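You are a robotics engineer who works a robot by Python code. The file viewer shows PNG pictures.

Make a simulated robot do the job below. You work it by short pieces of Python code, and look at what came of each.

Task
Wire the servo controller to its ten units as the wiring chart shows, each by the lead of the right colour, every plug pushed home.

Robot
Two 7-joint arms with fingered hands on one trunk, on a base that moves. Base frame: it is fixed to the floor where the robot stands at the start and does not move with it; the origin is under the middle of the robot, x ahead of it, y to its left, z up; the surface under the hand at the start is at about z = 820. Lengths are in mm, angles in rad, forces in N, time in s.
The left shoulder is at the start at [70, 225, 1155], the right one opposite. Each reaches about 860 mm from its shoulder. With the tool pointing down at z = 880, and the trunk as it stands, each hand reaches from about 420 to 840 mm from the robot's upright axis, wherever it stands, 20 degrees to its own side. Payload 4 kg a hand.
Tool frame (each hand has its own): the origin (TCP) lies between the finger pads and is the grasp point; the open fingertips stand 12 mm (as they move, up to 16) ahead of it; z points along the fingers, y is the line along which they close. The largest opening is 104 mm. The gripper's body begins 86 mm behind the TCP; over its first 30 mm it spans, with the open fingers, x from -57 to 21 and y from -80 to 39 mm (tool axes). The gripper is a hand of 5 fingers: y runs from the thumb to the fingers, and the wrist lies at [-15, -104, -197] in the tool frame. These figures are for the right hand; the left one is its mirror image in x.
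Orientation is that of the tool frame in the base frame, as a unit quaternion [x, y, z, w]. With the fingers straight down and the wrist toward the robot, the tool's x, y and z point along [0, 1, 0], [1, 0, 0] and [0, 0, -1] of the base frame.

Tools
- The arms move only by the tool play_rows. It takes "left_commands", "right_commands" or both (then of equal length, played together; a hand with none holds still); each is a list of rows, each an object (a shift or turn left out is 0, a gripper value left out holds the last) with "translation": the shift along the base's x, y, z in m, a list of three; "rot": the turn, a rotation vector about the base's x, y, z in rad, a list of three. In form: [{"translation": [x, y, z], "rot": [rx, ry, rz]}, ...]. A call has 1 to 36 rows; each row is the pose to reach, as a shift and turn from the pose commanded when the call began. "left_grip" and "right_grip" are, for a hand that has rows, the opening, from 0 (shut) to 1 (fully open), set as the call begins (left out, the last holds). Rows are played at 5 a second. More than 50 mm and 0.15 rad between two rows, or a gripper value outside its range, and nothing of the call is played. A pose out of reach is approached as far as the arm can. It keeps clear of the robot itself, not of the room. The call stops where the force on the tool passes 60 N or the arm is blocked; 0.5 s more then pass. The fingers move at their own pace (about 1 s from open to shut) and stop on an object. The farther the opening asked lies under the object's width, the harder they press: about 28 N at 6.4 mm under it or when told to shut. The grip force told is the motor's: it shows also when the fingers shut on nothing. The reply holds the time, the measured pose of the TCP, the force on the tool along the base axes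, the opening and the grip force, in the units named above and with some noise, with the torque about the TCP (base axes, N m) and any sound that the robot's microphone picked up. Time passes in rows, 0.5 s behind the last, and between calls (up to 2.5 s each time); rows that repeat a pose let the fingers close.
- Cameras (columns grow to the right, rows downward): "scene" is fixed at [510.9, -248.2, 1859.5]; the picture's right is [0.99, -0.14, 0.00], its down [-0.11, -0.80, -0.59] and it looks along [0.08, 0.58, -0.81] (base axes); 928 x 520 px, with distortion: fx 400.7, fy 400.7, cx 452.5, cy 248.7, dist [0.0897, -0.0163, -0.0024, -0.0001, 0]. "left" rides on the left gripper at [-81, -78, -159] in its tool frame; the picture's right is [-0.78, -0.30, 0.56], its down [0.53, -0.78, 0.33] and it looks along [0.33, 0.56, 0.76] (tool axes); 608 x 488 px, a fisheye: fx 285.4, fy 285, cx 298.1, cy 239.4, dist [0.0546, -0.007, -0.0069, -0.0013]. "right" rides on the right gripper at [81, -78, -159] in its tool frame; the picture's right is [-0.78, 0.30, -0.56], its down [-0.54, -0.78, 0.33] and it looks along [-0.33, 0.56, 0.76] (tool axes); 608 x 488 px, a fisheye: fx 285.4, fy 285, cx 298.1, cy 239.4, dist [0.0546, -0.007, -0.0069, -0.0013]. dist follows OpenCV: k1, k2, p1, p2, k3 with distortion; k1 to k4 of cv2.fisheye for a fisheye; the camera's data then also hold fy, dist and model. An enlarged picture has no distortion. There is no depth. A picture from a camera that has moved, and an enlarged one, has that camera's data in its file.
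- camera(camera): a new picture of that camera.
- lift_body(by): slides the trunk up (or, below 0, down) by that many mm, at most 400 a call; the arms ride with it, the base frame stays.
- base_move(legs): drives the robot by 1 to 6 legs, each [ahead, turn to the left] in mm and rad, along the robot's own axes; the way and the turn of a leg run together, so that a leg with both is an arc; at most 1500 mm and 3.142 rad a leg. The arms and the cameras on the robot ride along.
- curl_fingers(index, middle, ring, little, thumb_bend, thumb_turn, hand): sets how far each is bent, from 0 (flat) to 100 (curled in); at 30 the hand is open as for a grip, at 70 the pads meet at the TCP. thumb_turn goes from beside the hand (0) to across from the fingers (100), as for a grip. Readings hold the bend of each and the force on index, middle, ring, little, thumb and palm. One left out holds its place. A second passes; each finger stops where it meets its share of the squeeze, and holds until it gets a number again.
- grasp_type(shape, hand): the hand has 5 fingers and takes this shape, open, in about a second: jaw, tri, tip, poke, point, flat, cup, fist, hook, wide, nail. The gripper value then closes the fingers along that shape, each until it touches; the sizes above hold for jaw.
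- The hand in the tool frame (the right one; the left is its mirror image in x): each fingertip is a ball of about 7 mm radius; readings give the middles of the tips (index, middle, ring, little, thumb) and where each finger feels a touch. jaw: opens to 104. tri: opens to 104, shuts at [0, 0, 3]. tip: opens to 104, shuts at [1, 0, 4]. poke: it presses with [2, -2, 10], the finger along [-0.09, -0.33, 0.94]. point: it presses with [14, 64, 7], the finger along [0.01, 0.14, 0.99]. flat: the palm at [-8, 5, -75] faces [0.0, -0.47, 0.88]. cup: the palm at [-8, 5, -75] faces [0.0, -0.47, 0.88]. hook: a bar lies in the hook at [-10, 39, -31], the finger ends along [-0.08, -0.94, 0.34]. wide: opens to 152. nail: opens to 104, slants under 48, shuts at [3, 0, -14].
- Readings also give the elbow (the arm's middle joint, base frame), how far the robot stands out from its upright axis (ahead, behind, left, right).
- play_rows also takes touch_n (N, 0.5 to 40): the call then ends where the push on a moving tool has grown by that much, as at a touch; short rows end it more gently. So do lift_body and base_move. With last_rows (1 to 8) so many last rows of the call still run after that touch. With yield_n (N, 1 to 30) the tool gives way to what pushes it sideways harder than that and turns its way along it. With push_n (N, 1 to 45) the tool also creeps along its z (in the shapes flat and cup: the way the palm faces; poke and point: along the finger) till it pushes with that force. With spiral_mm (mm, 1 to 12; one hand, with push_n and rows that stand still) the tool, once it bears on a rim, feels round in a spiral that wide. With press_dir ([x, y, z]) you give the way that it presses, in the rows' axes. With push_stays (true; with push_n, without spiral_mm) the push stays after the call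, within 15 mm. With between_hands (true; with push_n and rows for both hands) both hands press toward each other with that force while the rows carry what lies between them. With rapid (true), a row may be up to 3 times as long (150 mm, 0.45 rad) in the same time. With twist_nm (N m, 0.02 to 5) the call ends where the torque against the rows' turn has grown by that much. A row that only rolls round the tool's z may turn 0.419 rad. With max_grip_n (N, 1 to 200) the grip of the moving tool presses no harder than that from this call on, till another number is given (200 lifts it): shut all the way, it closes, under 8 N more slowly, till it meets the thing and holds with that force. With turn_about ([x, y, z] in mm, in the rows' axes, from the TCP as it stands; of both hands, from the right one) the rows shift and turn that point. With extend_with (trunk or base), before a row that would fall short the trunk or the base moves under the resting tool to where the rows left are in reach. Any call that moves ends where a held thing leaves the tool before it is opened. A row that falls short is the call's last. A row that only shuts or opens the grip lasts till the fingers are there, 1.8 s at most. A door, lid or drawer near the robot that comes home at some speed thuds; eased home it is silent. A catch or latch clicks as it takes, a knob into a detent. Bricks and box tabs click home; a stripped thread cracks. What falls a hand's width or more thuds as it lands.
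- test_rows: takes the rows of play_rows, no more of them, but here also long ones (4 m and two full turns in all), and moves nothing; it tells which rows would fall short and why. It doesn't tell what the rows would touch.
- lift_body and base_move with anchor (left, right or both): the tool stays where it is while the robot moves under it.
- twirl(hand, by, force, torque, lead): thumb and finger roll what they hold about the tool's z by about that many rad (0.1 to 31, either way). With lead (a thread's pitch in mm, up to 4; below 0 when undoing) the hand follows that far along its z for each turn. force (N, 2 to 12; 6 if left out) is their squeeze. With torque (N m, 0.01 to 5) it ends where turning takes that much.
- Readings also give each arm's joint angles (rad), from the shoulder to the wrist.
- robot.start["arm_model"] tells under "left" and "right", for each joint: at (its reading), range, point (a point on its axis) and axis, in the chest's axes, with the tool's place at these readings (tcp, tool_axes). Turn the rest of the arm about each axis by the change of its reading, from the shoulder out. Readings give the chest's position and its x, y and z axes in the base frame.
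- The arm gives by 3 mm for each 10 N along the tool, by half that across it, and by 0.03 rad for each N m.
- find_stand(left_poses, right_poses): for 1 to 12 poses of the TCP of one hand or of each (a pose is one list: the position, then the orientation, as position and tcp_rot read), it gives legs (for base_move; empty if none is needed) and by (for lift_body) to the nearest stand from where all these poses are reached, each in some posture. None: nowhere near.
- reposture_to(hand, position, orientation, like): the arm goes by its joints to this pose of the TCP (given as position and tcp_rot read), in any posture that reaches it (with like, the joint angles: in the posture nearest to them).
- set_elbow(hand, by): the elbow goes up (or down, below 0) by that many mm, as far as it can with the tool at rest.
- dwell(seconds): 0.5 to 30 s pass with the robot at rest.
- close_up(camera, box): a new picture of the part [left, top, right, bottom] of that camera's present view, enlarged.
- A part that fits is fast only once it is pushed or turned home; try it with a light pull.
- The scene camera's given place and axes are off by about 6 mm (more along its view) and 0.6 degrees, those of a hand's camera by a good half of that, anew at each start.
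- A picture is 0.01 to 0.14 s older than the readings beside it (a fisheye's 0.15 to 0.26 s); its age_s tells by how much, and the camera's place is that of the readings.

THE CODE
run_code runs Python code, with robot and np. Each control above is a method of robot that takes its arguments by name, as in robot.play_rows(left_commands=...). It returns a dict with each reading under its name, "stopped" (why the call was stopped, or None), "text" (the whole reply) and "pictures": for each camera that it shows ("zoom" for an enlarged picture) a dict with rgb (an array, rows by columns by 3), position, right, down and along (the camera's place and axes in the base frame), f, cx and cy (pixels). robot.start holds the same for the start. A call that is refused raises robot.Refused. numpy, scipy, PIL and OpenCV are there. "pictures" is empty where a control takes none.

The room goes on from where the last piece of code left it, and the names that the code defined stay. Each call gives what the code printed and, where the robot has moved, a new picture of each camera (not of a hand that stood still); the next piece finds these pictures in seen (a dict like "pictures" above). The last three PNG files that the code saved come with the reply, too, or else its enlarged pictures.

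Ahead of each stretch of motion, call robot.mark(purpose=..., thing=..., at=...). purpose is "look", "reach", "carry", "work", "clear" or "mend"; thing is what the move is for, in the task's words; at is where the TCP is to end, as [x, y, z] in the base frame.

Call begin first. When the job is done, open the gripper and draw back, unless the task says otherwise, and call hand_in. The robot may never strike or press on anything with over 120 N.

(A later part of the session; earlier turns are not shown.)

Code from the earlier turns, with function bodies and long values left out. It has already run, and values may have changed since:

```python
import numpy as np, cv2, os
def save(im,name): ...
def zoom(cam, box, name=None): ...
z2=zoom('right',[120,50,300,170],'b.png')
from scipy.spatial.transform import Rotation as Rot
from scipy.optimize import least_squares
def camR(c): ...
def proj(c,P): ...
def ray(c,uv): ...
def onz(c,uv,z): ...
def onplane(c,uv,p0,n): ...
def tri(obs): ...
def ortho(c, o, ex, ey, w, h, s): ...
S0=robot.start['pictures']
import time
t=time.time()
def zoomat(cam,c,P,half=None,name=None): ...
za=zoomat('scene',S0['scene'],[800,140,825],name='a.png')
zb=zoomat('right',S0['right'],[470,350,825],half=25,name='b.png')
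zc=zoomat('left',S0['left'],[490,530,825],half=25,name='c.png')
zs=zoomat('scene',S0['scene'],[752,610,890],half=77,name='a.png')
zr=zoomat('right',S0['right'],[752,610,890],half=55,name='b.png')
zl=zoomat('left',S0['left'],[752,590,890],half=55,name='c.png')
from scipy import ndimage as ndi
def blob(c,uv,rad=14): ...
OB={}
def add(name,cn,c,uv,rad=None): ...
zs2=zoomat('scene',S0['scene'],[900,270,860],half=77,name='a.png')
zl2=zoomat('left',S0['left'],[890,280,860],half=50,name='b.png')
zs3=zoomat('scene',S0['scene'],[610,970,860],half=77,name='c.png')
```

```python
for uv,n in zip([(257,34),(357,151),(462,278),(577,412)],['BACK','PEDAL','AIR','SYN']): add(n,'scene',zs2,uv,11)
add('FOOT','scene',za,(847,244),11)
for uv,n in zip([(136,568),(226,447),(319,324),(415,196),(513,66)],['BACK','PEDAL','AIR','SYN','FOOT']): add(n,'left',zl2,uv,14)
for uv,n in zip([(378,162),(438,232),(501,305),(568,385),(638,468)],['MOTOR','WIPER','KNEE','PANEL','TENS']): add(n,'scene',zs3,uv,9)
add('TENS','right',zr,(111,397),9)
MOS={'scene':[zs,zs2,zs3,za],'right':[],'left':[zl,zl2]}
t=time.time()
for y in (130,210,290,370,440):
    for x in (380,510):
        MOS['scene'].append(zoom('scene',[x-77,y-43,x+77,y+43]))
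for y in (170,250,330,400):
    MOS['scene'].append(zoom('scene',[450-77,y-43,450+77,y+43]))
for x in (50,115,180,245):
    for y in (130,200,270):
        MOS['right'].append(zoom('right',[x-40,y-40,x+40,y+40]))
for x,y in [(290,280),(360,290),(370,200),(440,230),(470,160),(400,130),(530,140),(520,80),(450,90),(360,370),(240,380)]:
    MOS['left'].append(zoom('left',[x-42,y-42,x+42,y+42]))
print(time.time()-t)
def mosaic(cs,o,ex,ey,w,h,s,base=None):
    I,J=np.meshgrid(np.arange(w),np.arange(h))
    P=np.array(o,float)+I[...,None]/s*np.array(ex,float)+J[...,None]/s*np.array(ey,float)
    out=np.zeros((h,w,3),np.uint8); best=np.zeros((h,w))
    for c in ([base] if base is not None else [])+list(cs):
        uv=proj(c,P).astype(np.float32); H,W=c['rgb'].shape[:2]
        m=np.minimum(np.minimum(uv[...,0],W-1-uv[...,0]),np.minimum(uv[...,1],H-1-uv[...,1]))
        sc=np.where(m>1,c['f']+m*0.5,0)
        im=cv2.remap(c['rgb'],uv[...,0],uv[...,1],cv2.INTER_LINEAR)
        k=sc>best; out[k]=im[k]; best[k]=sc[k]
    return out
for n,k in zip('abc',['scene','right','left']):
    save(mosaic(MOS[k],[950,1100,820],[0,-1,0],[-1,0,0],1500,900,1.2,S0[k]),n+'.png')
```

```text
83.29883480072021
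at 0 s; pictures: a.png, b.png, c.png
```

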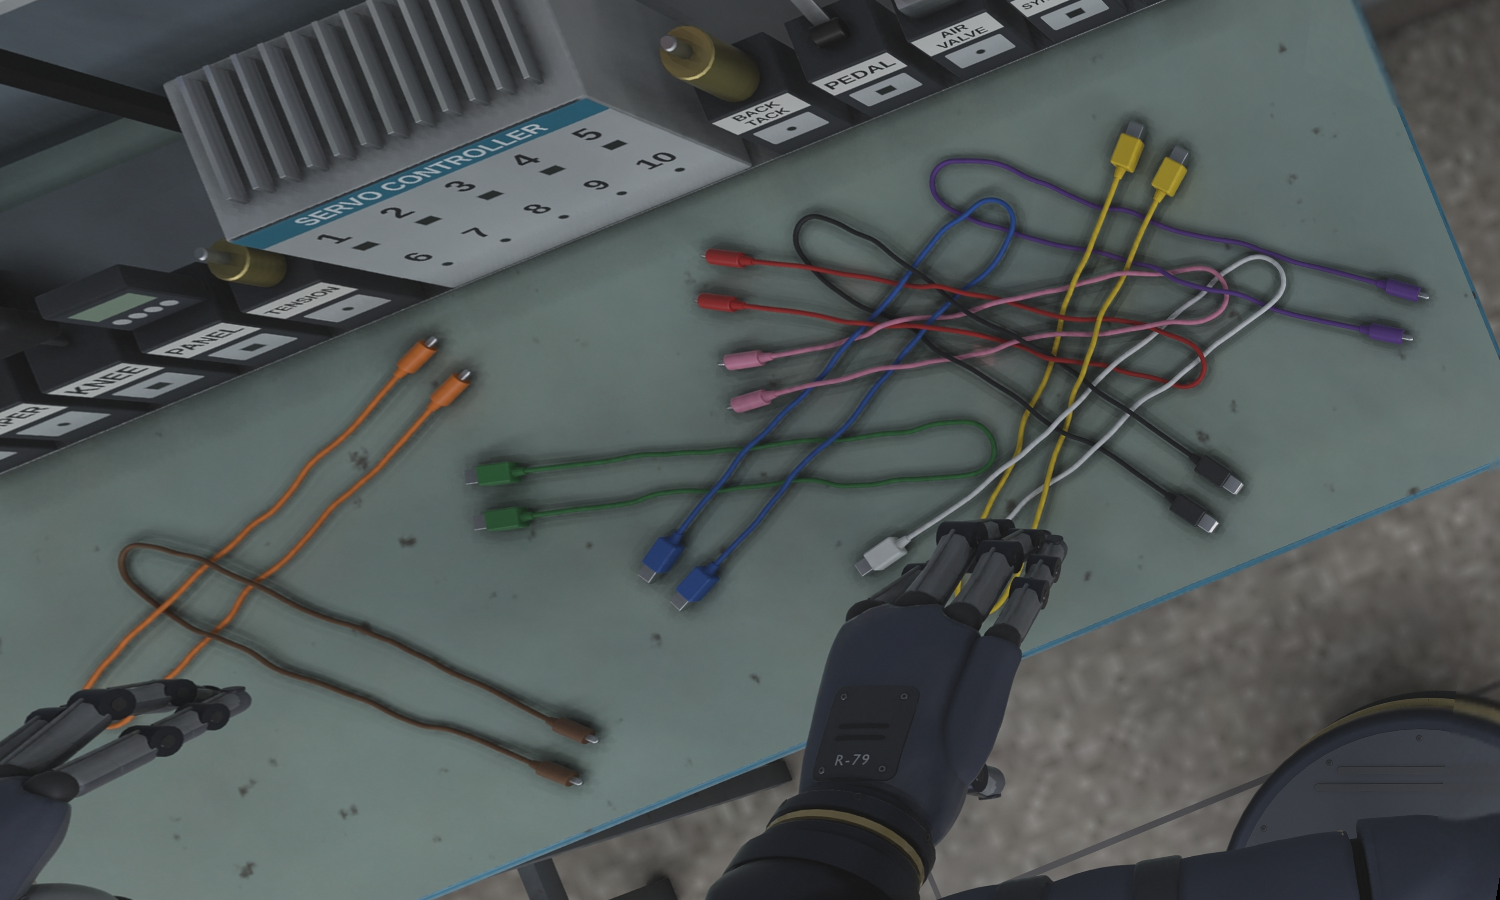

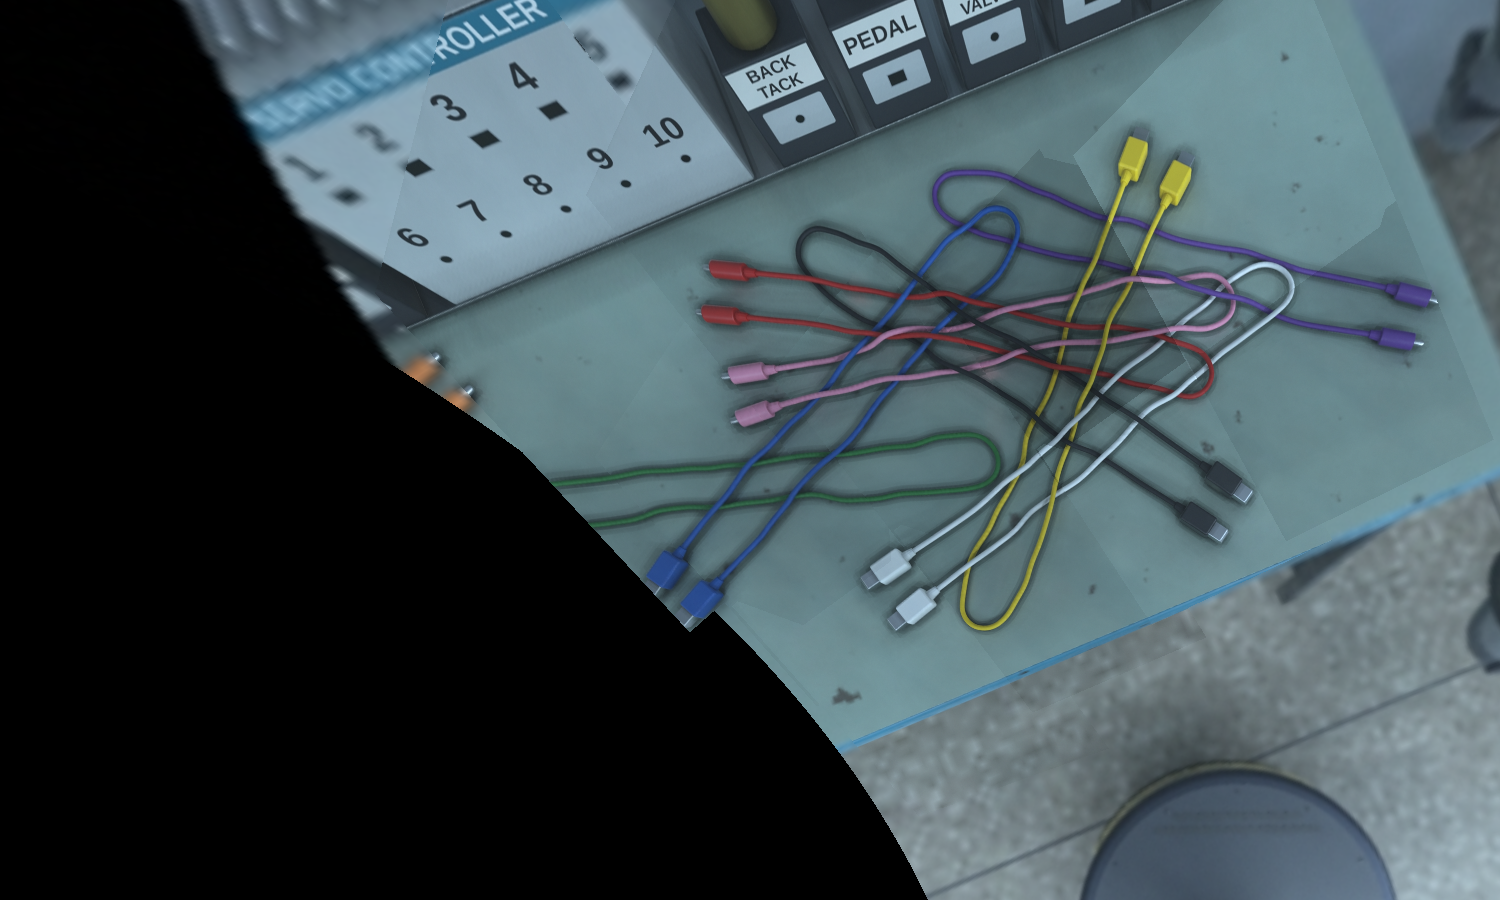

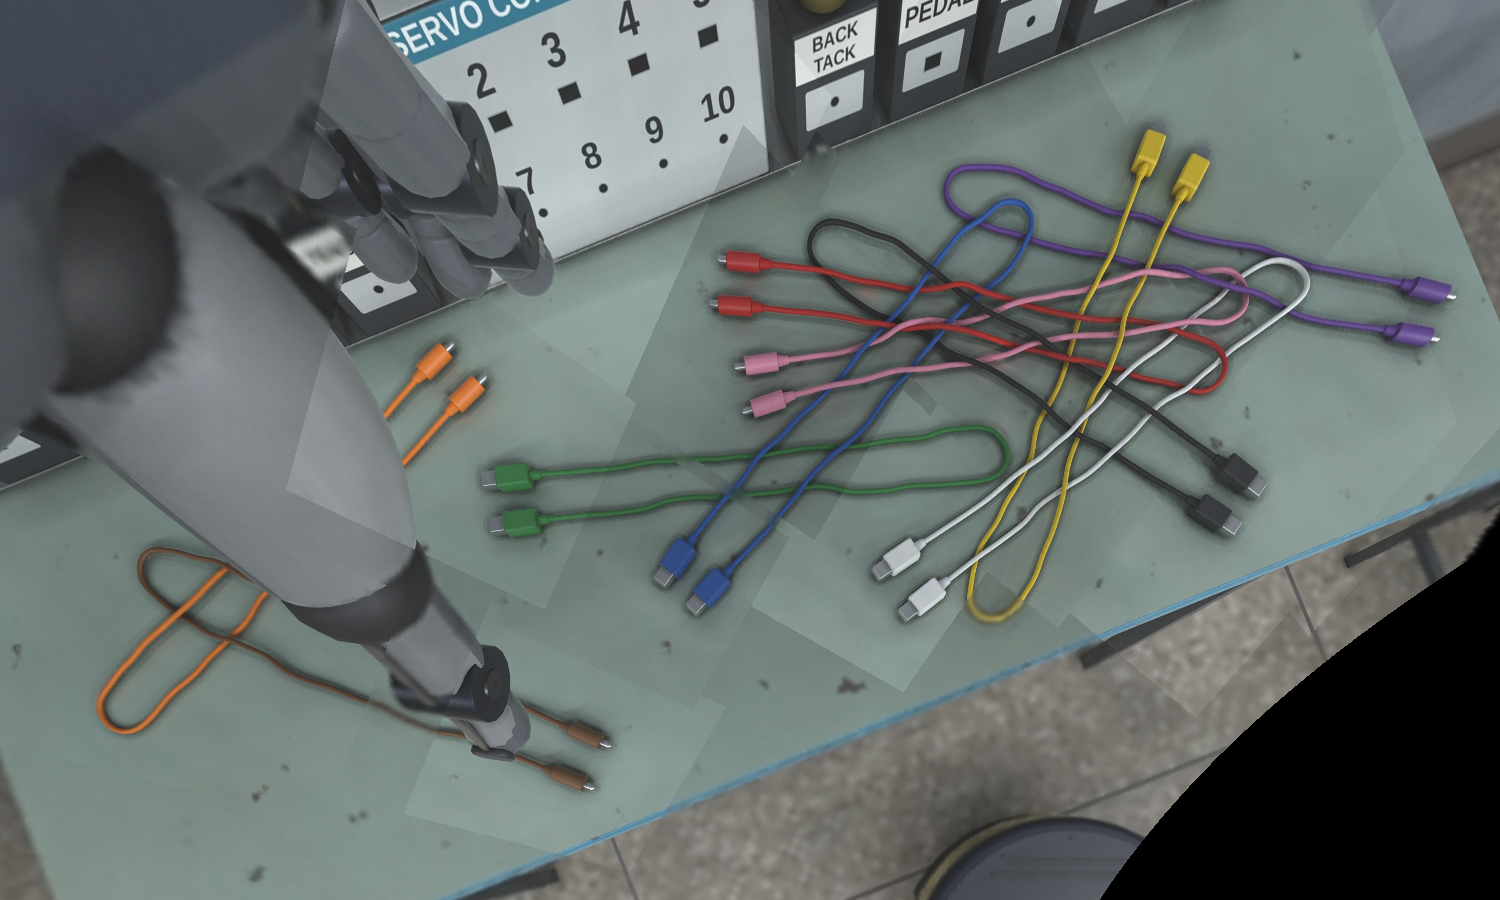

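```python
MI={k:mosaic(MOS[k],[950,1100,820],[0,-1,0],[-1,0,0],1500,900,1.2,S0[k]) for k in MOS}
marks={'m1':dict(scene=(1283,48),right=(1285,57),left=(1297,55)),
'm2':dict(scene=(1315,131),right=(1320,139),left=(1332,136)),
'm3':dict(scene=(1203,436),right=(1207,447),left=(1218,443)),
'm4':dict(scene=(1414,491),right=(1419,499),left=(1430,493)),
'm5':dict(scene=(657,638),left=(667,645)),
'm6':dict(scene=(755,678),left=(764,684)),
'm7':dict(scene=(247,869),left=(257,874)),
'm8':dict(right=(845,696),left=(850,685)),
'm9':dict(right=(1092,589),left=(1099,583)),
'm10':dict(scene=(348,811),left=(358,817)),
'm11':dict(scene=(589,546),left=(600,552)),
'm12':dict(right=(845,559),left=(852,553))}
def soft_centroid(im,uv,rad=11):
    g=im.astype(float).mean(2); x0,y0=uv; w=g[y0-rad:y0+rad+1,x0-rad:x0+rad+1]
    w=ndi.gaussian_filter(w,1); hi=np.median(w); wt=np.clip(hi-w-0.25*(hi-w.min()),0,None)
    Y,X=np.mgrid[-rad:rad+1,-rad:rad+1]; wt*=(X**2+Y**2<=rad*rad)
    return np.array([x0+(wt*X).sum()/wt.sum(),y0+(wt*Y).sum()/wt.sum()])
RAYS=[] # (name, cam, origin, dir)
for n,d in marks.items():
    for k,uv in d.items():
        p=soft_centroid(MI[k],uv); P=np.array([950-p[1]/1.2,1100-p[0]/1.2,820]); o=S0[k]['position']; dd=(P-o)/np.linalg.norm(P-o)
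        RAYS.append((n,k,o,dd))
for n,v in OB.items():
    for k,c,uv in v: RAYS.append((n,k,c['position'],ray(c,uv)))
units=['MOTOR','WIPER','KNEE','PANEL','TENS','BACK','PEDAL','AIR','SYN','FOOT']
mk=list(marks)
def unpack(x):
    cam={k:(x[6*i:6*i+3],x[6*i+3:6*i+6]) for i,k in enumerate(['scene','right','left'])}
    cx,cy,th,zt,zlo,zhi,sp,zu,du,u0,us=x[18:29]
    F=np.array([np.cos(th),np.sin(th),0]); Lf=np.array([-np.sin(th),np.cos(th),0]); O=np.array([cx,cy,0]); Z=np.array([0,0,1.])
    P={}
    for i in range(5):
        P[f's{i+1}']=O+Lf*(2-i)*sp+Z*zhi; P[f's{i+6}']=O+Lf*(2-i)*sp+Z*zlo
        P[units[4-i]]=O+Lf*(u0+i*us)+Z*zu+F*du; P[units[5+i]]=O-Lf*(u0+i*us)+Z*zu+F*du
    for i,m in enumerate(mk): P[m]=np.array([x[29+2*i],x[30+2*i],zt])
    return cam,P
def res(x):
    cam,P=unpack(x); r=[]
    for n,k,o,d in RAYS:
        o2=o+cam[k][0]; d2=Rot.from_rotvec(cam[k][1]).apply(d)
        r.extend(np.cross(P[n]-o2,d2)/(0.6 if n[0]=='m' else 0.25))
    for k in cam:
        s=1 if k=='scene' else 0.55
        r.extend(cam[k][0]/(4*s)); r.extend(cam[k][1]/(0.007*s))
    r.append((x[24]-50)/0.1)
    return np.array(r)
x0=np.r_[np.zeros(18),752,589,0.39,820,864,929,50,850,0,180,85]
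for m in mk:
    n,k,o,d=[r for r in RAYS if r[0]==m][0]; x0=np.r_[x0,(o+d*(820-o[2])/d[2])[:2]]
sol=least_squares(res,x0,x_scale='jac'); cam0,P0=unpack(sol.x)
np.set_printoptions(suppress=True,precision=3,linewidth=160)
print(sol.cost,cam0); print(sol.x[18:29])
cov=np.linalg.inv(sol.jac.T@sol.jac); print(np.sqrt(np.diag(cov))[:29])
for n,k,o,d in RAYS:
    e=np.linalg.norm(np.cross(P0[n]-o-cam0[k][0],Rot.from_rotvec(cam0[k][1]).apply(d)))
    if e>0.5: print(n,k,round(e,2))
```

```text
29.66899012349935 {'scene': (array([-1.746, -0.006,  4.396]), array([-0.003,  0.004,  0.001])), 'right': (array([ 3.614,  0.33 , -2.038]), array([ 0.004, -0.002, -0.008])), 'left': (array([-3.086, -0.328,  0.708]), array([ 0.009, -0.004,  0.005]))}
[751.724 590.531   0.388 822.057 865.287 930.346  49.963 859.579  -0.239 191.908  81.903]
[2.204 1.916 1.942 0.001 0.002 0.002 1.555 1.528 1.554 0.001 0.002 0.002 1.597 1.573 1.547 0.001 0.002 0.002 2.036 1.949 0.002 2.019 2.053 1.949 0.093 2.061
 0.167 0.394 0.174]
m3 scene 0.76
m3 right 0.87
m3 left 1.78
m4 right 1.3
m4 left 1.13
m6 scene 0.53
m6 left 0.54
m7 scene 0.55
m7 left 0.52
m8 right 0.56
m8 left 0.56
m10 scene 0.53
m10 left 0.51
at 0 s; pictures: none, as the robot has not moved
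```

```python
TH=sol.x[20]; O=np.array([sol.x[18],sol.x[19],0.]); Fv=np.array([np.cos(TH),np.sin(TH),0]); Lv=np.array([-np.sin(TH),np.cos(TH),0]); Zv=np.array([0,0,1.]); ZT=822.
RT=np.array([Fv,Lv,Zv]).T
def T2B(p): return O+np.asarray(p,float)@RT.T
def B2T(p): return (np.asarray(p,float)-O)@RT
def corr0(c,k):
    d=dict(c); R=Rot.from_rotvec(cam0[k][1])
    d['position']=c['position']+cam0[k][0]
    for a in ('right','down','along'): d[a]=R.apply(c[a])
    return d
def topmap(cs,l0,f0,w,h,s,z=ZT+3,grid=50,base=None):
    im=mosaic(cs,T2B([f0,l0,z]),-Lv,-Fv,int(w*s),int(h*s),s,base).copy()
    if grid:
        for l in range(int(np.ceil((l0-w)/grid))*grid,int(l0)+1,grid):
            x=int((l0-l)*s); cv2.line(im,(x,0),(x,8),(255,255,0),1); cv2.putText(im,str(l),(x+2,20),0,0.4,(255,255,0),1)
        for f in range(int(np.ceil((f0-h)/grid))*grid,int(f0)+1,grid):
            y=int((f0-f)*s); cv2.line(im,(0,y),(8,y),(255,255,0),1); cv2.putText(im,str(f),(10,y+4),0,0.4,(255,255,0),1)
    return im
def gam(im,g=0.7): return (255*(im/255.)**g).astype(np.uint8)
save(gam(topmap([corr0(c,'scene') for c in MOS['scene']],700,100,1400,650,1.1,base=corr0(S0['scene'],'scene'))),'a.png')
save(gam(topmap([corr0(c,'scene') for c in MOS['scene']],-100,-40,450,330,3.2,base=corr0(S0['scene'],'scene'))),'b.png')
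save(gam(topmap([corr0(c,'left') for c in MOS['left']],-100,-40,450,330,3.2,base=corr0(S0['left'],'left'))),'c.png')
print(B2T([0,0,0]))
```

```text
[-919.216 -262.41     0.   ]
at 0 s; pictures: a.png, b.png, c.png
```

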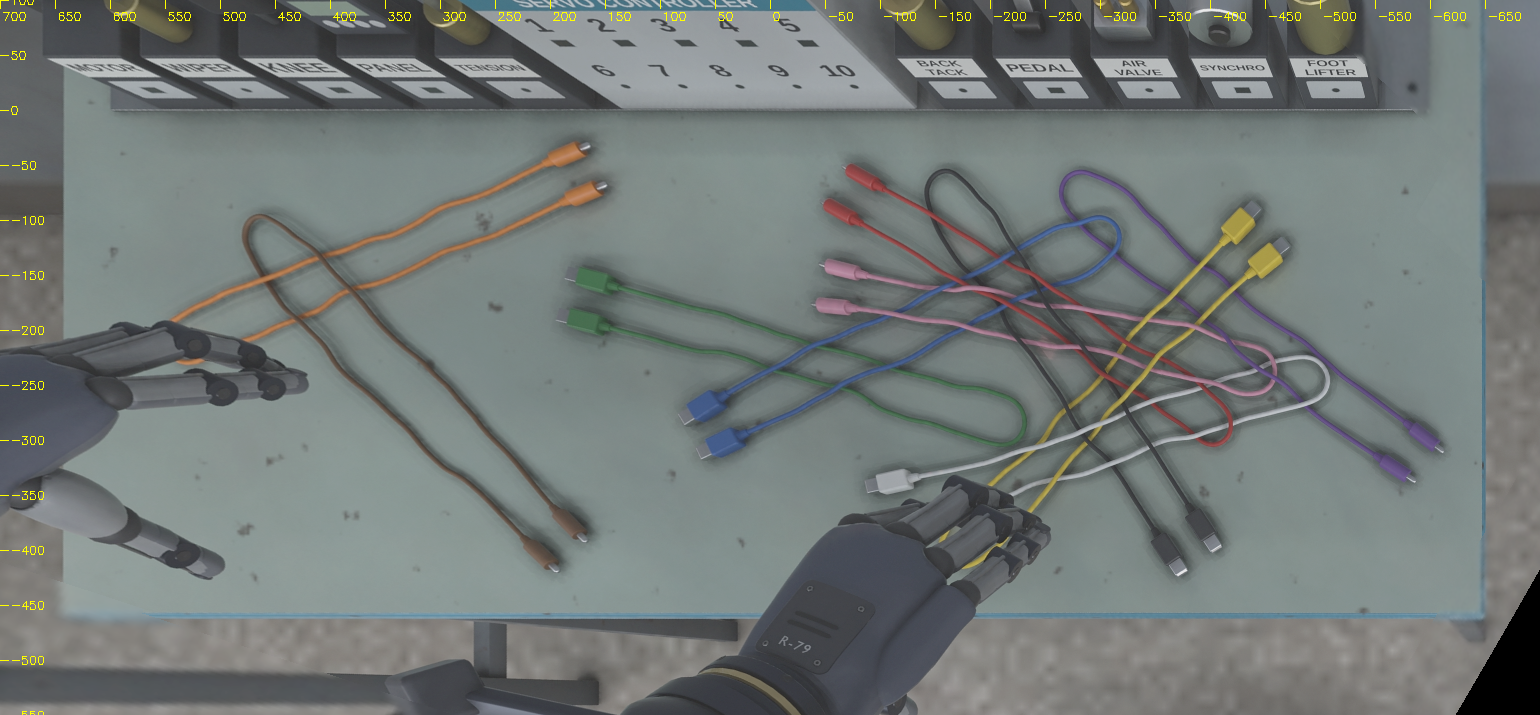

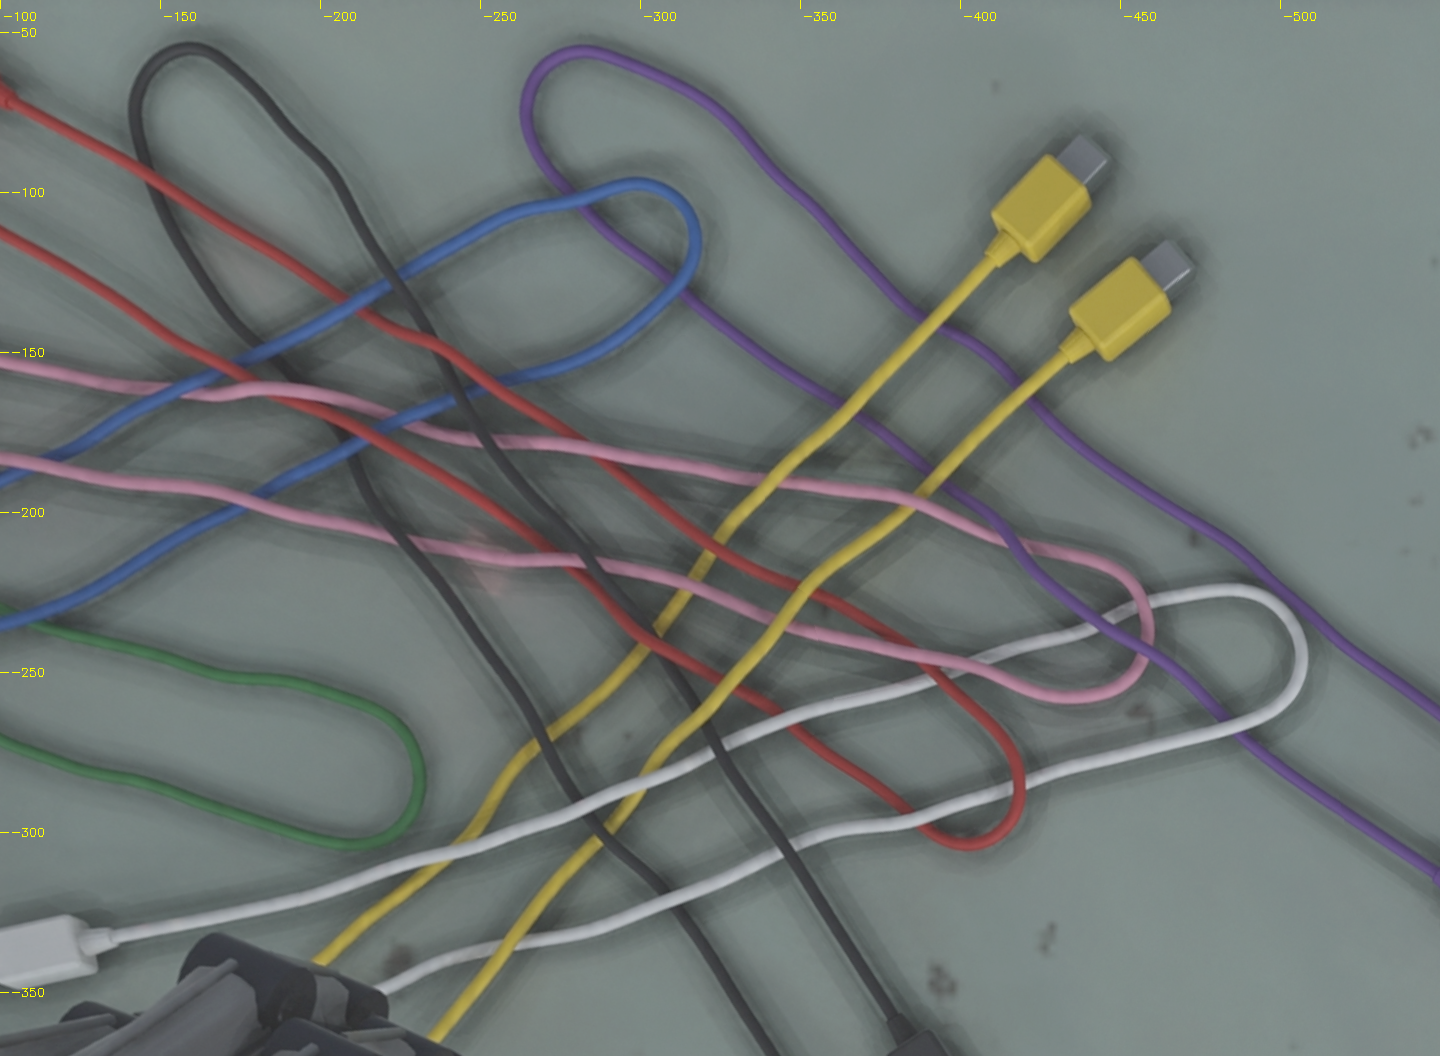

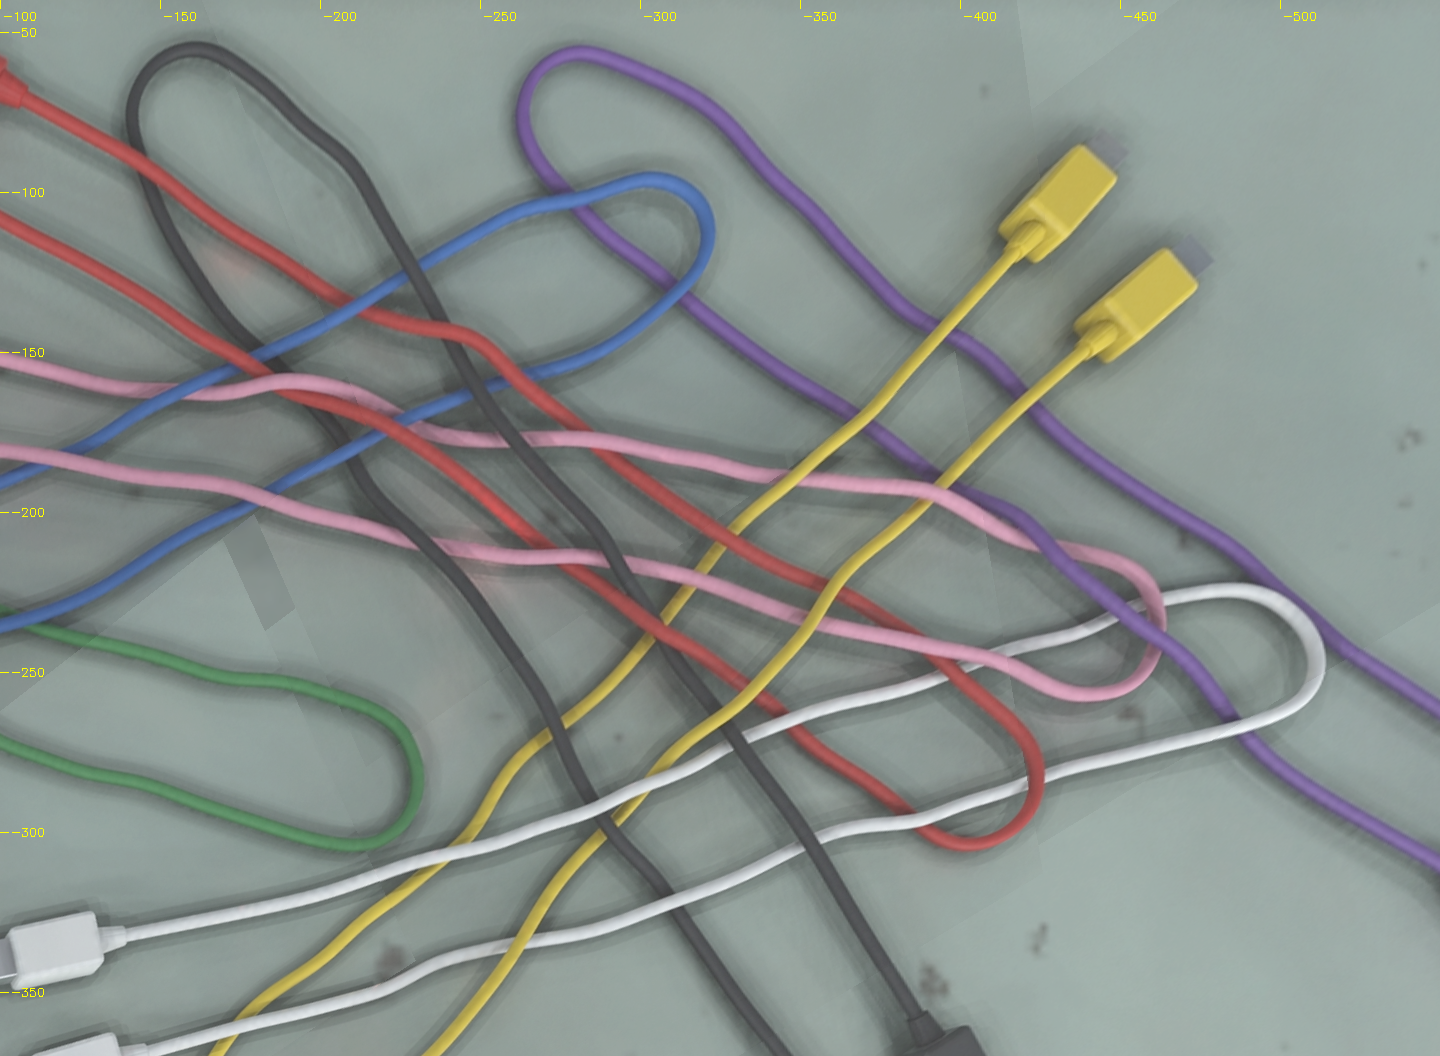

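```python
z=zoom('scene',[0,200,500,520],'a.png')
z=zoom('right',[20,280,340,488],'b.png')
z=zoom('left',[300,150,608,488],'c.png')
try:
    import mujoco; print('mujoco')
except Exception as e: print(e)
try:
    import numba; print('numba')
except Exception as e: print(e)
print(os.cpu_count())
```

```text
mujoco
No module named 'numba'
2
at 0 s; pictures: a.png, b.png, c.png
```

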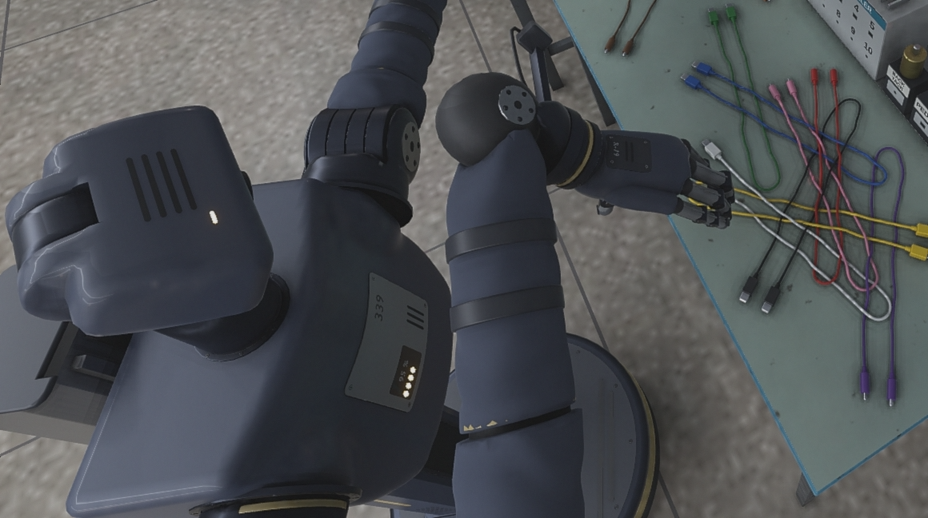

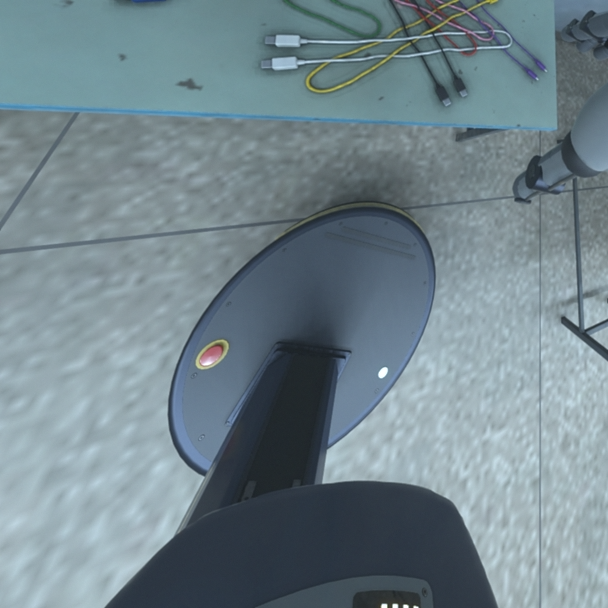

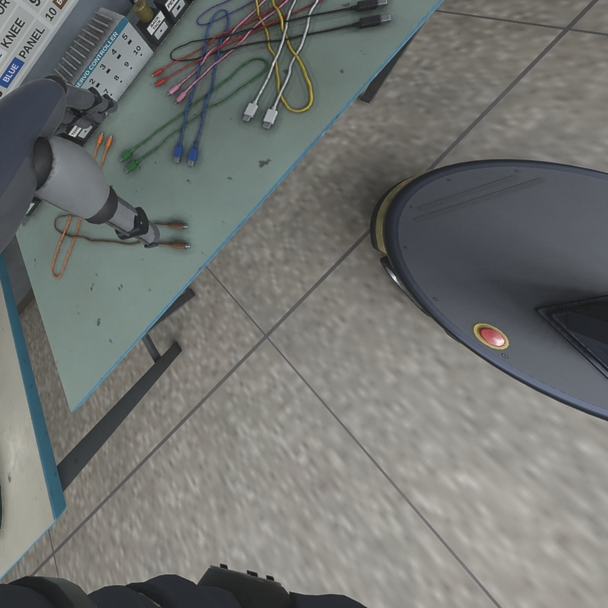

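```python
AM=robot.start['arm_model']
def rodr(a,t):
    K=np.array([[0,-a[2],a[1]],[a[2],0,-a[0]],[-a[1],a[0],0]]); return np.eye(3)+np.sin(t)*K+(1-np.cos(t))*K@K
ARM={}
for h in AM:
    m=AM[h]; ax=np.array(m['axis']); ax/=np.linalg.norm(ax,axis=1)[:,None]
    ARM[h]=dict(at=np.array(m['at']),rng=np.array(m['range']),pt=np.array(m['point']),ax=ax,tcp=np.array(m['tcp']),R=Rot.from_matrix(np.array(m['tool_axes']).T).as_matrix())
def fk(h,q,jac=False):
    m=ARM[h]; R=np.eye(3); t=np.zeros(3); ps=[]; axs=[]
    for i in range(7):
        p=R@m['pt'][i]+t; a=R@m['ax'][i]; ps.append(p); axs.append(a)
        Ri=rodr(a,q[i]-m['at'][i]); R=Ri@R; t=Ri@(t-p)+p
    P=R@m['tcp']+t; Rt=R@m['R']
    ps=np.array(ps); axs=np.array(axs)
    if jac: return P,Rt,np.vstack([np.cross(axs,P-ps).T,axs.T]),ps
    return P,Rt,ps
def ik(h,P,R,q0,it=60,center=0.0):
    m=ARM[h]; q=np.array(q0,float); lo,hi=m['rng'].T; mid=(lo+hi)/2
    for k in range(it):
        p,r,J,ps=fk(h,q,True); e=np.r_[(P-p)/300,Rot.from_matrix(R@r.T).as_rotvec()]; J=J.copy(); J[:3]/=300
        n=np.linalg.norm(e)
        if n<1e-3 and (center==0 or k>8): break
        if n>0.4: e*=0.4/n
        Ji=J.T@np.linalg.inv(J@J.T+1e-3*np.eye(6)); dq=Ji@e
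        if center:
            g=-((q-mid)/((hi-lo)/2))**5; dq+=(np.eye(7)-Ji@J)@g*center
        q=np.clip(q+dq,lo+0.02,hi-0.02)
    p,r,ps=fk(h,q)
    return q,np.linalg.norm(P-p)+300*np.linalg.norm(Rot.from_matrix(R@r.T).as_rotvec()),ps
for h in ARM: print(fk(h,robot.start[h+'_joint angles'])[0])
zo=zoomat('scene',S0['scene'],T2B([-55,180,828]),half=38,name='a.png')
zp=zoomat('left',S0['left'],T2B([-160,-62,828]),half=16,name='b.png')
zq=zoomat('left',S0['left'],T2B([-390,195,828]),half=20,name='c.png')
print(zo['f'],zp['f'],zq['f'])
```

```text
[353.67  497.295  39.526]
[436.524  61.154  86.085]
4903.1 2268.1 2268.1
at 0 s; pictures: a.png, b.png, c.png
```

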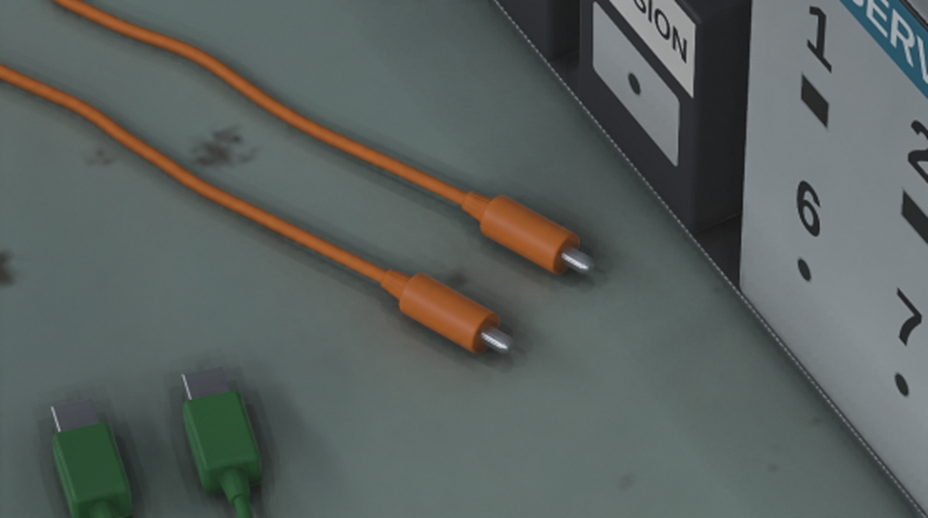

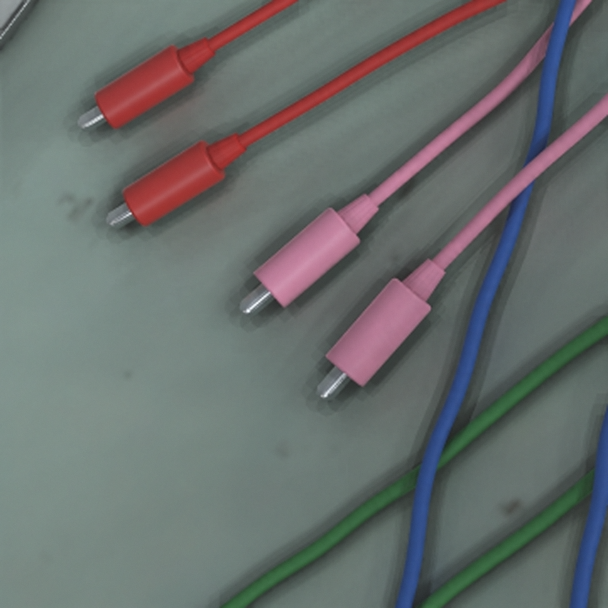

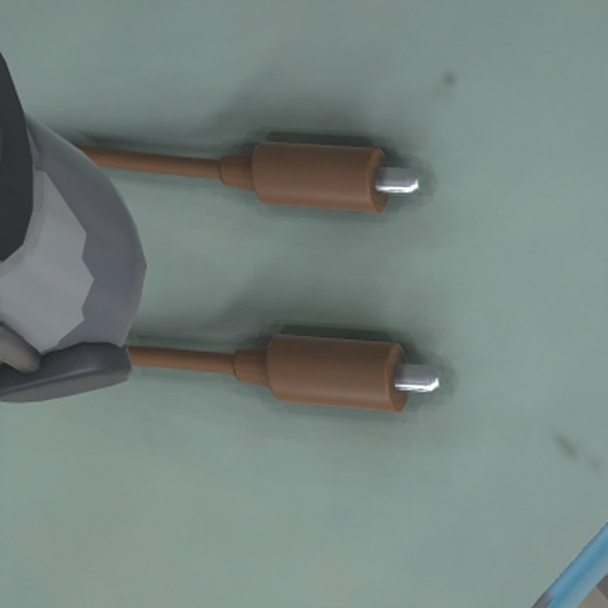

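```python
from scipy.spatial import ConvexHull
DIM={'bar':dict(L=24.,r=6.5,pl=9.,pr=2.5),'usb':dict(L=25.,w=18.,h=11.,pl=12.,pw=12.,ph=6.)}
def ring(x,r,n=28):
    a=np.arange(n)*2*np.pi/n; return np.c_[np.full(n,x),r*np.cos(a),r*np.sin(a)]
def rect(x,w,h,c):
    return np.array([[x,sy*(w/2-a),sz*(h/2-b)] for sy in(-1,1) for sz in(-1,1) for a,b in((0,c),(c,0))])
def parts(kind,D=None):
    D=D or DIM[kind]
    if kind=='bar':
        body=np.vstack([ring(0,D['r']-.5),ring(-.5,D['r']),ring(-D['L']+.5,D['r']),ring(-D['L'],D['r']-.5)])
        met=np.vstack([ring(0,D['pr']),ring(D['pl']-1.5,D['pr']),ring(D['pl'],D['pr']-1.2)])
    else:
        c=1.3
        body=np.vstack([rect(0,D['w']-2*c,D['h']-2*c,.01),rect(-c,D['w'],D['h'],c),rect(-D['L']+c,D['w'],D['h'],c),rect(-D['L'],D['w']-2*c,D['h']-2*c,.01)])
        met=np.vstack([rect(0,D['pw'],D['ph'],.4),rect(D['pl']-1.2,D['pw'],D['ph'],.4),rect(D['pl'],D['pw']-2,D['ph']-2,.2)])
    rel=np.vstack([ring(-D['L'],3.6,12),ring(-D['L']-8,2.7,12)])
    return [body,met,rel]
def hulls(c,kind,p,R,D=None):
    out=[]
    for V in parts(kind,D):
        uv=proj(c,p+V@R.T); ix=ConvexHull(uv).vertices; out.append((ix,uv[ix]))
    return out
def inpoly(poly,pts,marg=0):
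    P=poly.astype(np.float32); return np.array([cv2.pointPolygonTest(P,(float(a),float(b)),True)>-marg for a,b in pts],bool)
def feat(rgb):
    x=cv2.GaussianBlur(rgb.astype(np.float32),(0,0),1.0)+6; s=x.sum(2,keepdims=True)
    return np.concatenate([x/s*3,np.log(s)],2)
def samples(c,kind,p,R,D=None,step=4):
    H=hulls(c,kind,p,R,D); S=[]
    for k in (0,1):
        ix,uv=H[k]; n=len(ix); acc=0
        for i in range(n):
            a,b=uv[i],uv[(i+1)%n]; L=np.linalg.norm(b-a)
            if L<1e-6: continue
            nr=np.array([(b-a)[1],-(b-a)[0]])/L
            while acc<L:
                t=acc/L; S.append((k,ix[i],ix[(i+1)%n],t,*(a+t*(b-a)),*nr)); acc+=step
            acc-=L
    S=np.array(S); pts=S[:,4:6]; keep=np.ones(len(S),bool)
    front=np.dot(c['position']-p,R[:,0])>0
    keep&=~((S[:,0]==0)&(inpoly(H[1][1],pts,2)&front))
    keep&=~((S[:,0]==0)&inpoly(H[2][1],pts,2))
    keep&=~((S[:,0]==1)&inpoly(H[0][1],pts,2)&(not front))
    h,w=c['rgb'].shape[:2]; keep&=(pts[:,0]>3)&(pts[:,0]<w-4)&(pts[:,1]>3)&(pts[:,1]<h-4)
    if c.get('occ') is not None:
        q=np.clip(pts.round().astype(int),0,[w-1,h-1]); keep&=~c['occ'][q[:,1],q[:,0]]
    return S[keep],H
def bodymap(c,H,col):
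    if 'feat' not in c: c['feat']=feat(c['rgb'])
    Fm=c['feat']; m=np.zeros(Fm.shape[:2],np.uint8); cv2.fillConvexPoly(m,H[0][1].round().astype(np.int32),1); cv2.fillConvexPoly(m,H[1][1].round().astype(np.int32),0)
    m=m>0
    if c.get('occ') is not None and (m&~c['occ']).sum()>30: m&=~c['occ']
    v=Fm[m]
    if col=='white':
        ref=np.percentile(v[:,3],60); return np.clip((Fm[...,3]-ref+0.55)/0.45,0,1)
    if col=='black':
        ref=np.percentile(v[:,3],45); return np.clip((ref+0.55-Fm[...,3])/0.45,0,1)
    sat=np.linalg.norm(v[:,:3]-1,axis=1); dirs=COLD[col]/np.linalg.norm(COLD[col])
    s=(v[:,:3]-1)@dirs; ref=np.median(v[s>=np.percentile(s,55),:3],0)
    bg=np.array([0.93,1.04,1.03]) ; d=np.linalg.norm(Fm[...,:3]-ref,axis=2); d0=max(0.12,min(np.linalg.norm(ref-bg),np.linalg.norm(ref-1)))
    return np.clip(1.15-d/d0*1.2,0,1)
COLD={k:np.array(v,float)/np.sum(v)*3-1 for k,v in dict(orange=(200,110,50),brown=(120,80,60),red=(170,50,50),pink=(190,110,150),purple=(90,55,140),yellow=(190,165,45),green=(50,110,65),blue=(45,75,150)).items()}
def edges(c,S,H,col,rad):
    B=bodymap(c,H,col); t=np.arange(-rad-2,rad+2.01,0.5)
    X=(S[:,4:5]+S[:,6:7]*t).astype(np.float32); Y=(S[:,5:6]+S[:,7:8]*t).astype(np.float32)
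    pb=cv2.remap(B.astype(np.float32),X,Y,cv2.INTER_LINEAR); pf=cv2.remap(c['feat'],X,Y,cv2.INTER_LINEAR)
    gb=pb[:,:-6]-pb[:,6:]; df=pf[:,:-6]-pf[:,6:]; gm=np.sqrt((df[...,:3]**2).sum(2)*9+df[...,3]**2)*2
    tt=t[3:-3]; g=np.where(S[:,:1]==0,gb*(1+0.5*np.minimum(gm,1)),np.minimum(gm,0.6)+0.1*gm); g=g*np.exp(-0.5*(tt/(rad*0.9))**2)
    i=g.argmax(1); w=g[np.arange(len(S)),i]; off=np.zeros(len(S))
    for j in range(len(S)):
        a,b=max(0,i[j]-3),i[j]+4; ww=np.clip(g[j,a:b]-0.6*w[j],0,None); off[j]=(ww*tt[a:b]).sum()/(ww.sum()+1e-9)
    return off,np.clip((w-0.12)/0.35,0,1)
def fitplug(cs,kind,col,posef,x0,prior,rads=(3,2,1.2,0.7,0.6),mw=0.5,dimf=None):
    # posef(x)->(p,R); prior(x)->residuals; rads: search radii in mm
    x=np.array(x0,float)
    for rad in rads:
        p,R=posef(x); D=dimf(x) if dimf else None; data=[]
        for c in cs:
            pm=c['f']/max(np.dot(p-c['position'],c['along']),50)
            S,H=samples(c,kind,p,R,D,step=max(2,0.6*pm))
            if len(S)<4: continue
            off,w=edges(c,S,H,col,max(2.5,rad*pm)); w=w*np.where(S[:,0]==1,mw,1)
            data.append((c,S,S[:,4:6]+S[:,6:8]*off[:,None],w,max(0.7,0.12*pm)*max(1,rad)))
        def rs(x):
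            p,R=posef(x); V=parts(kind,dimf(x) if dimf else None); out=[]
            for c,S,tg,w,sg in data:
                k=S[:,0].astype(int); n0=len(V[0]); A=np.vstack(V[:2]); i=S[:,1].astype(int)+k*n0; j=S[:,2].astype(int)+k*n0
                Q=A[i]*(1-S[:,3:4])+A[j]*S[:,3:4]; e=((proj(c,p+Q@R.T)-tg)*S[:,6:8]).sum(1)/sg
                out.append(np.sign(e)*np.sqrt(np.log1p(e*e))*w*0.6)
            return np.concatenate(out+[prior(x)])
        s=least_squares(rs,x,x_scale='jac',max_nfev=25); x=s.x
    try: sd=np.sqrt(np.diag(np.linalg.inv(s.jac.T@s.jac)))
    except: sd=None
    return x,sd,data
def overlay(c,kind,p,R,D=None,size=460,data=None,mm=32):
    H=hulls(c,kind,p,R,D); ctr=proj(c,p-R[:,0]*7); pm=c['f']/np.dot(p-c['position'],c['along']); k=size/(2*mm*pm)
    M=np.array([[k,0,size/2-k*ctr[0]],[0,k,size/2-k*ctr[1]]]); im=gam(cv2.warpAffine(c['rgb'],M,(size,size),flags=cv2.INTER_CUBIC),0.75).copy()
    for (ix,uv),cl in zip(H[:2],[(0,255,255),(255,255,0)]):
        cv2.polylines(im,[((uv@M[:,:2].T+M[:,2])*16).astype(np.int32)],True,cl,1,cv2.LINE_AA,4)
    return im
def Rz(a): return rodr(Zv,a)
def tablefit(cs,kind,col,f,l,hd,rads=(4,3,2,1.2,0.7,0.6),zs=1.0,z0=None):
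    z0=z0 or ZT+(DIM['bar']['r'] if kind=='bar' else DIM['usb']['h']/2)
    def posef(x):
        R=RT@Rz(x[3])@rodr([0,1,0],x[4])@rodr([1,0,0],x[5]); return T2B(x[:3])+R[:,0]*DIM[kind]['L']/2,R
    x0=np.array([f,l,z0,hd,0,0]); sg=np.array([10,10,zs,0.5,0.04,0.04 if kind=='usb' else 1e-3])
    x,sd,data=fitplug(cs,kind,col,posef,x0,lambda x:(x-x0)/sg,rads)
    return x,sd,posef(x)
def best(k,P):
    def sc(c):
        uv=proj(c,P); h,w=c['rgb'].shape[:2]; return min(uv[0],uv[1],w-uv[0],h-uv[1],90)*c['f']
    return corr0(max(MOS[k],key=sc),k)
MOS['left']+= [zp,zq,zc]; MOS['right']+=[zb]; MOS['scene']+=[zo]
ims=[]
for kind,col,f,l,hd,keys in [('usb','white',-337,-112,1.72,['L','w','h','pl','pw','ph']),('usb','blue',-269,58,2.05,['L','w','h','pl','pw','ph']),('bar','pink',-179,-55,1.5,['L','r','pl','pr']),('bar','brown',-402,208,-2.45,['L','r','pl','pr'])]:
    P=T2B([f,l,828]); cs=[best(k,P) for k in (['scene','left','right'] if col in('white','pink') else ['scene','left'])]
    x,sd,_=tablefit(cs,kind,col,f,l,hd)
    def posef(x):
        R=RT@Rz(x[3]); return T2B(x[:3])+R[:,0]*x[4]/2,R
    dimf=lambda x:dict(zip(keys,x[4:]))
    x0=np.r_[x[:4],[DIM[kind][k] for k in keys]]
    x,sd,data=fitplug(cs,kind,col,posef,x0,lambda x:(x-x0)/3,rads=(2,1.5,1,.7,.6),dimf=dimf)
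    print(col,x,sd); row=[overlay(c,kind,*posef(x),dimf(x),380) for c in cs]; row+= [row[0]*0]*(3-len(row)); ims.append(np.hstack(row))
save(np.vstack(ims[:2]),'a.png'); save(np.vstack(ims[2:]),'b.png')
```

```text
white [-338.397 -115.418  828.897    1.781   26.703   16.658   12.209   11.573   12.054    7.889] [0.046 0.037 0.138 0.002 0.071 0.1   0.292 0.13  0.292 0.794]
blue [-270.102   54.942  828.944    2.131   26.681   17.063   11.87    11.148   12.997    5.77 ] [0.104 0.058 0.237 0.003 0.115 0.191 0.438 0.193 0.555 1.275]
pink [-179.827  -61.147  829.426    1.513   26.768    6.547    8.735    1.331] [0.113 0.068 0.184 0.004 0.141 0.029 0.406 0.17 ]
brown [-404.569  205.984  827.694   -2.333   26.9      6.274    7.489    2.597] [0.076 0.125 0.316 0.003 0.13  0.025 0.361 0.118]
at 0 s; pictures: a.png, b.png
```

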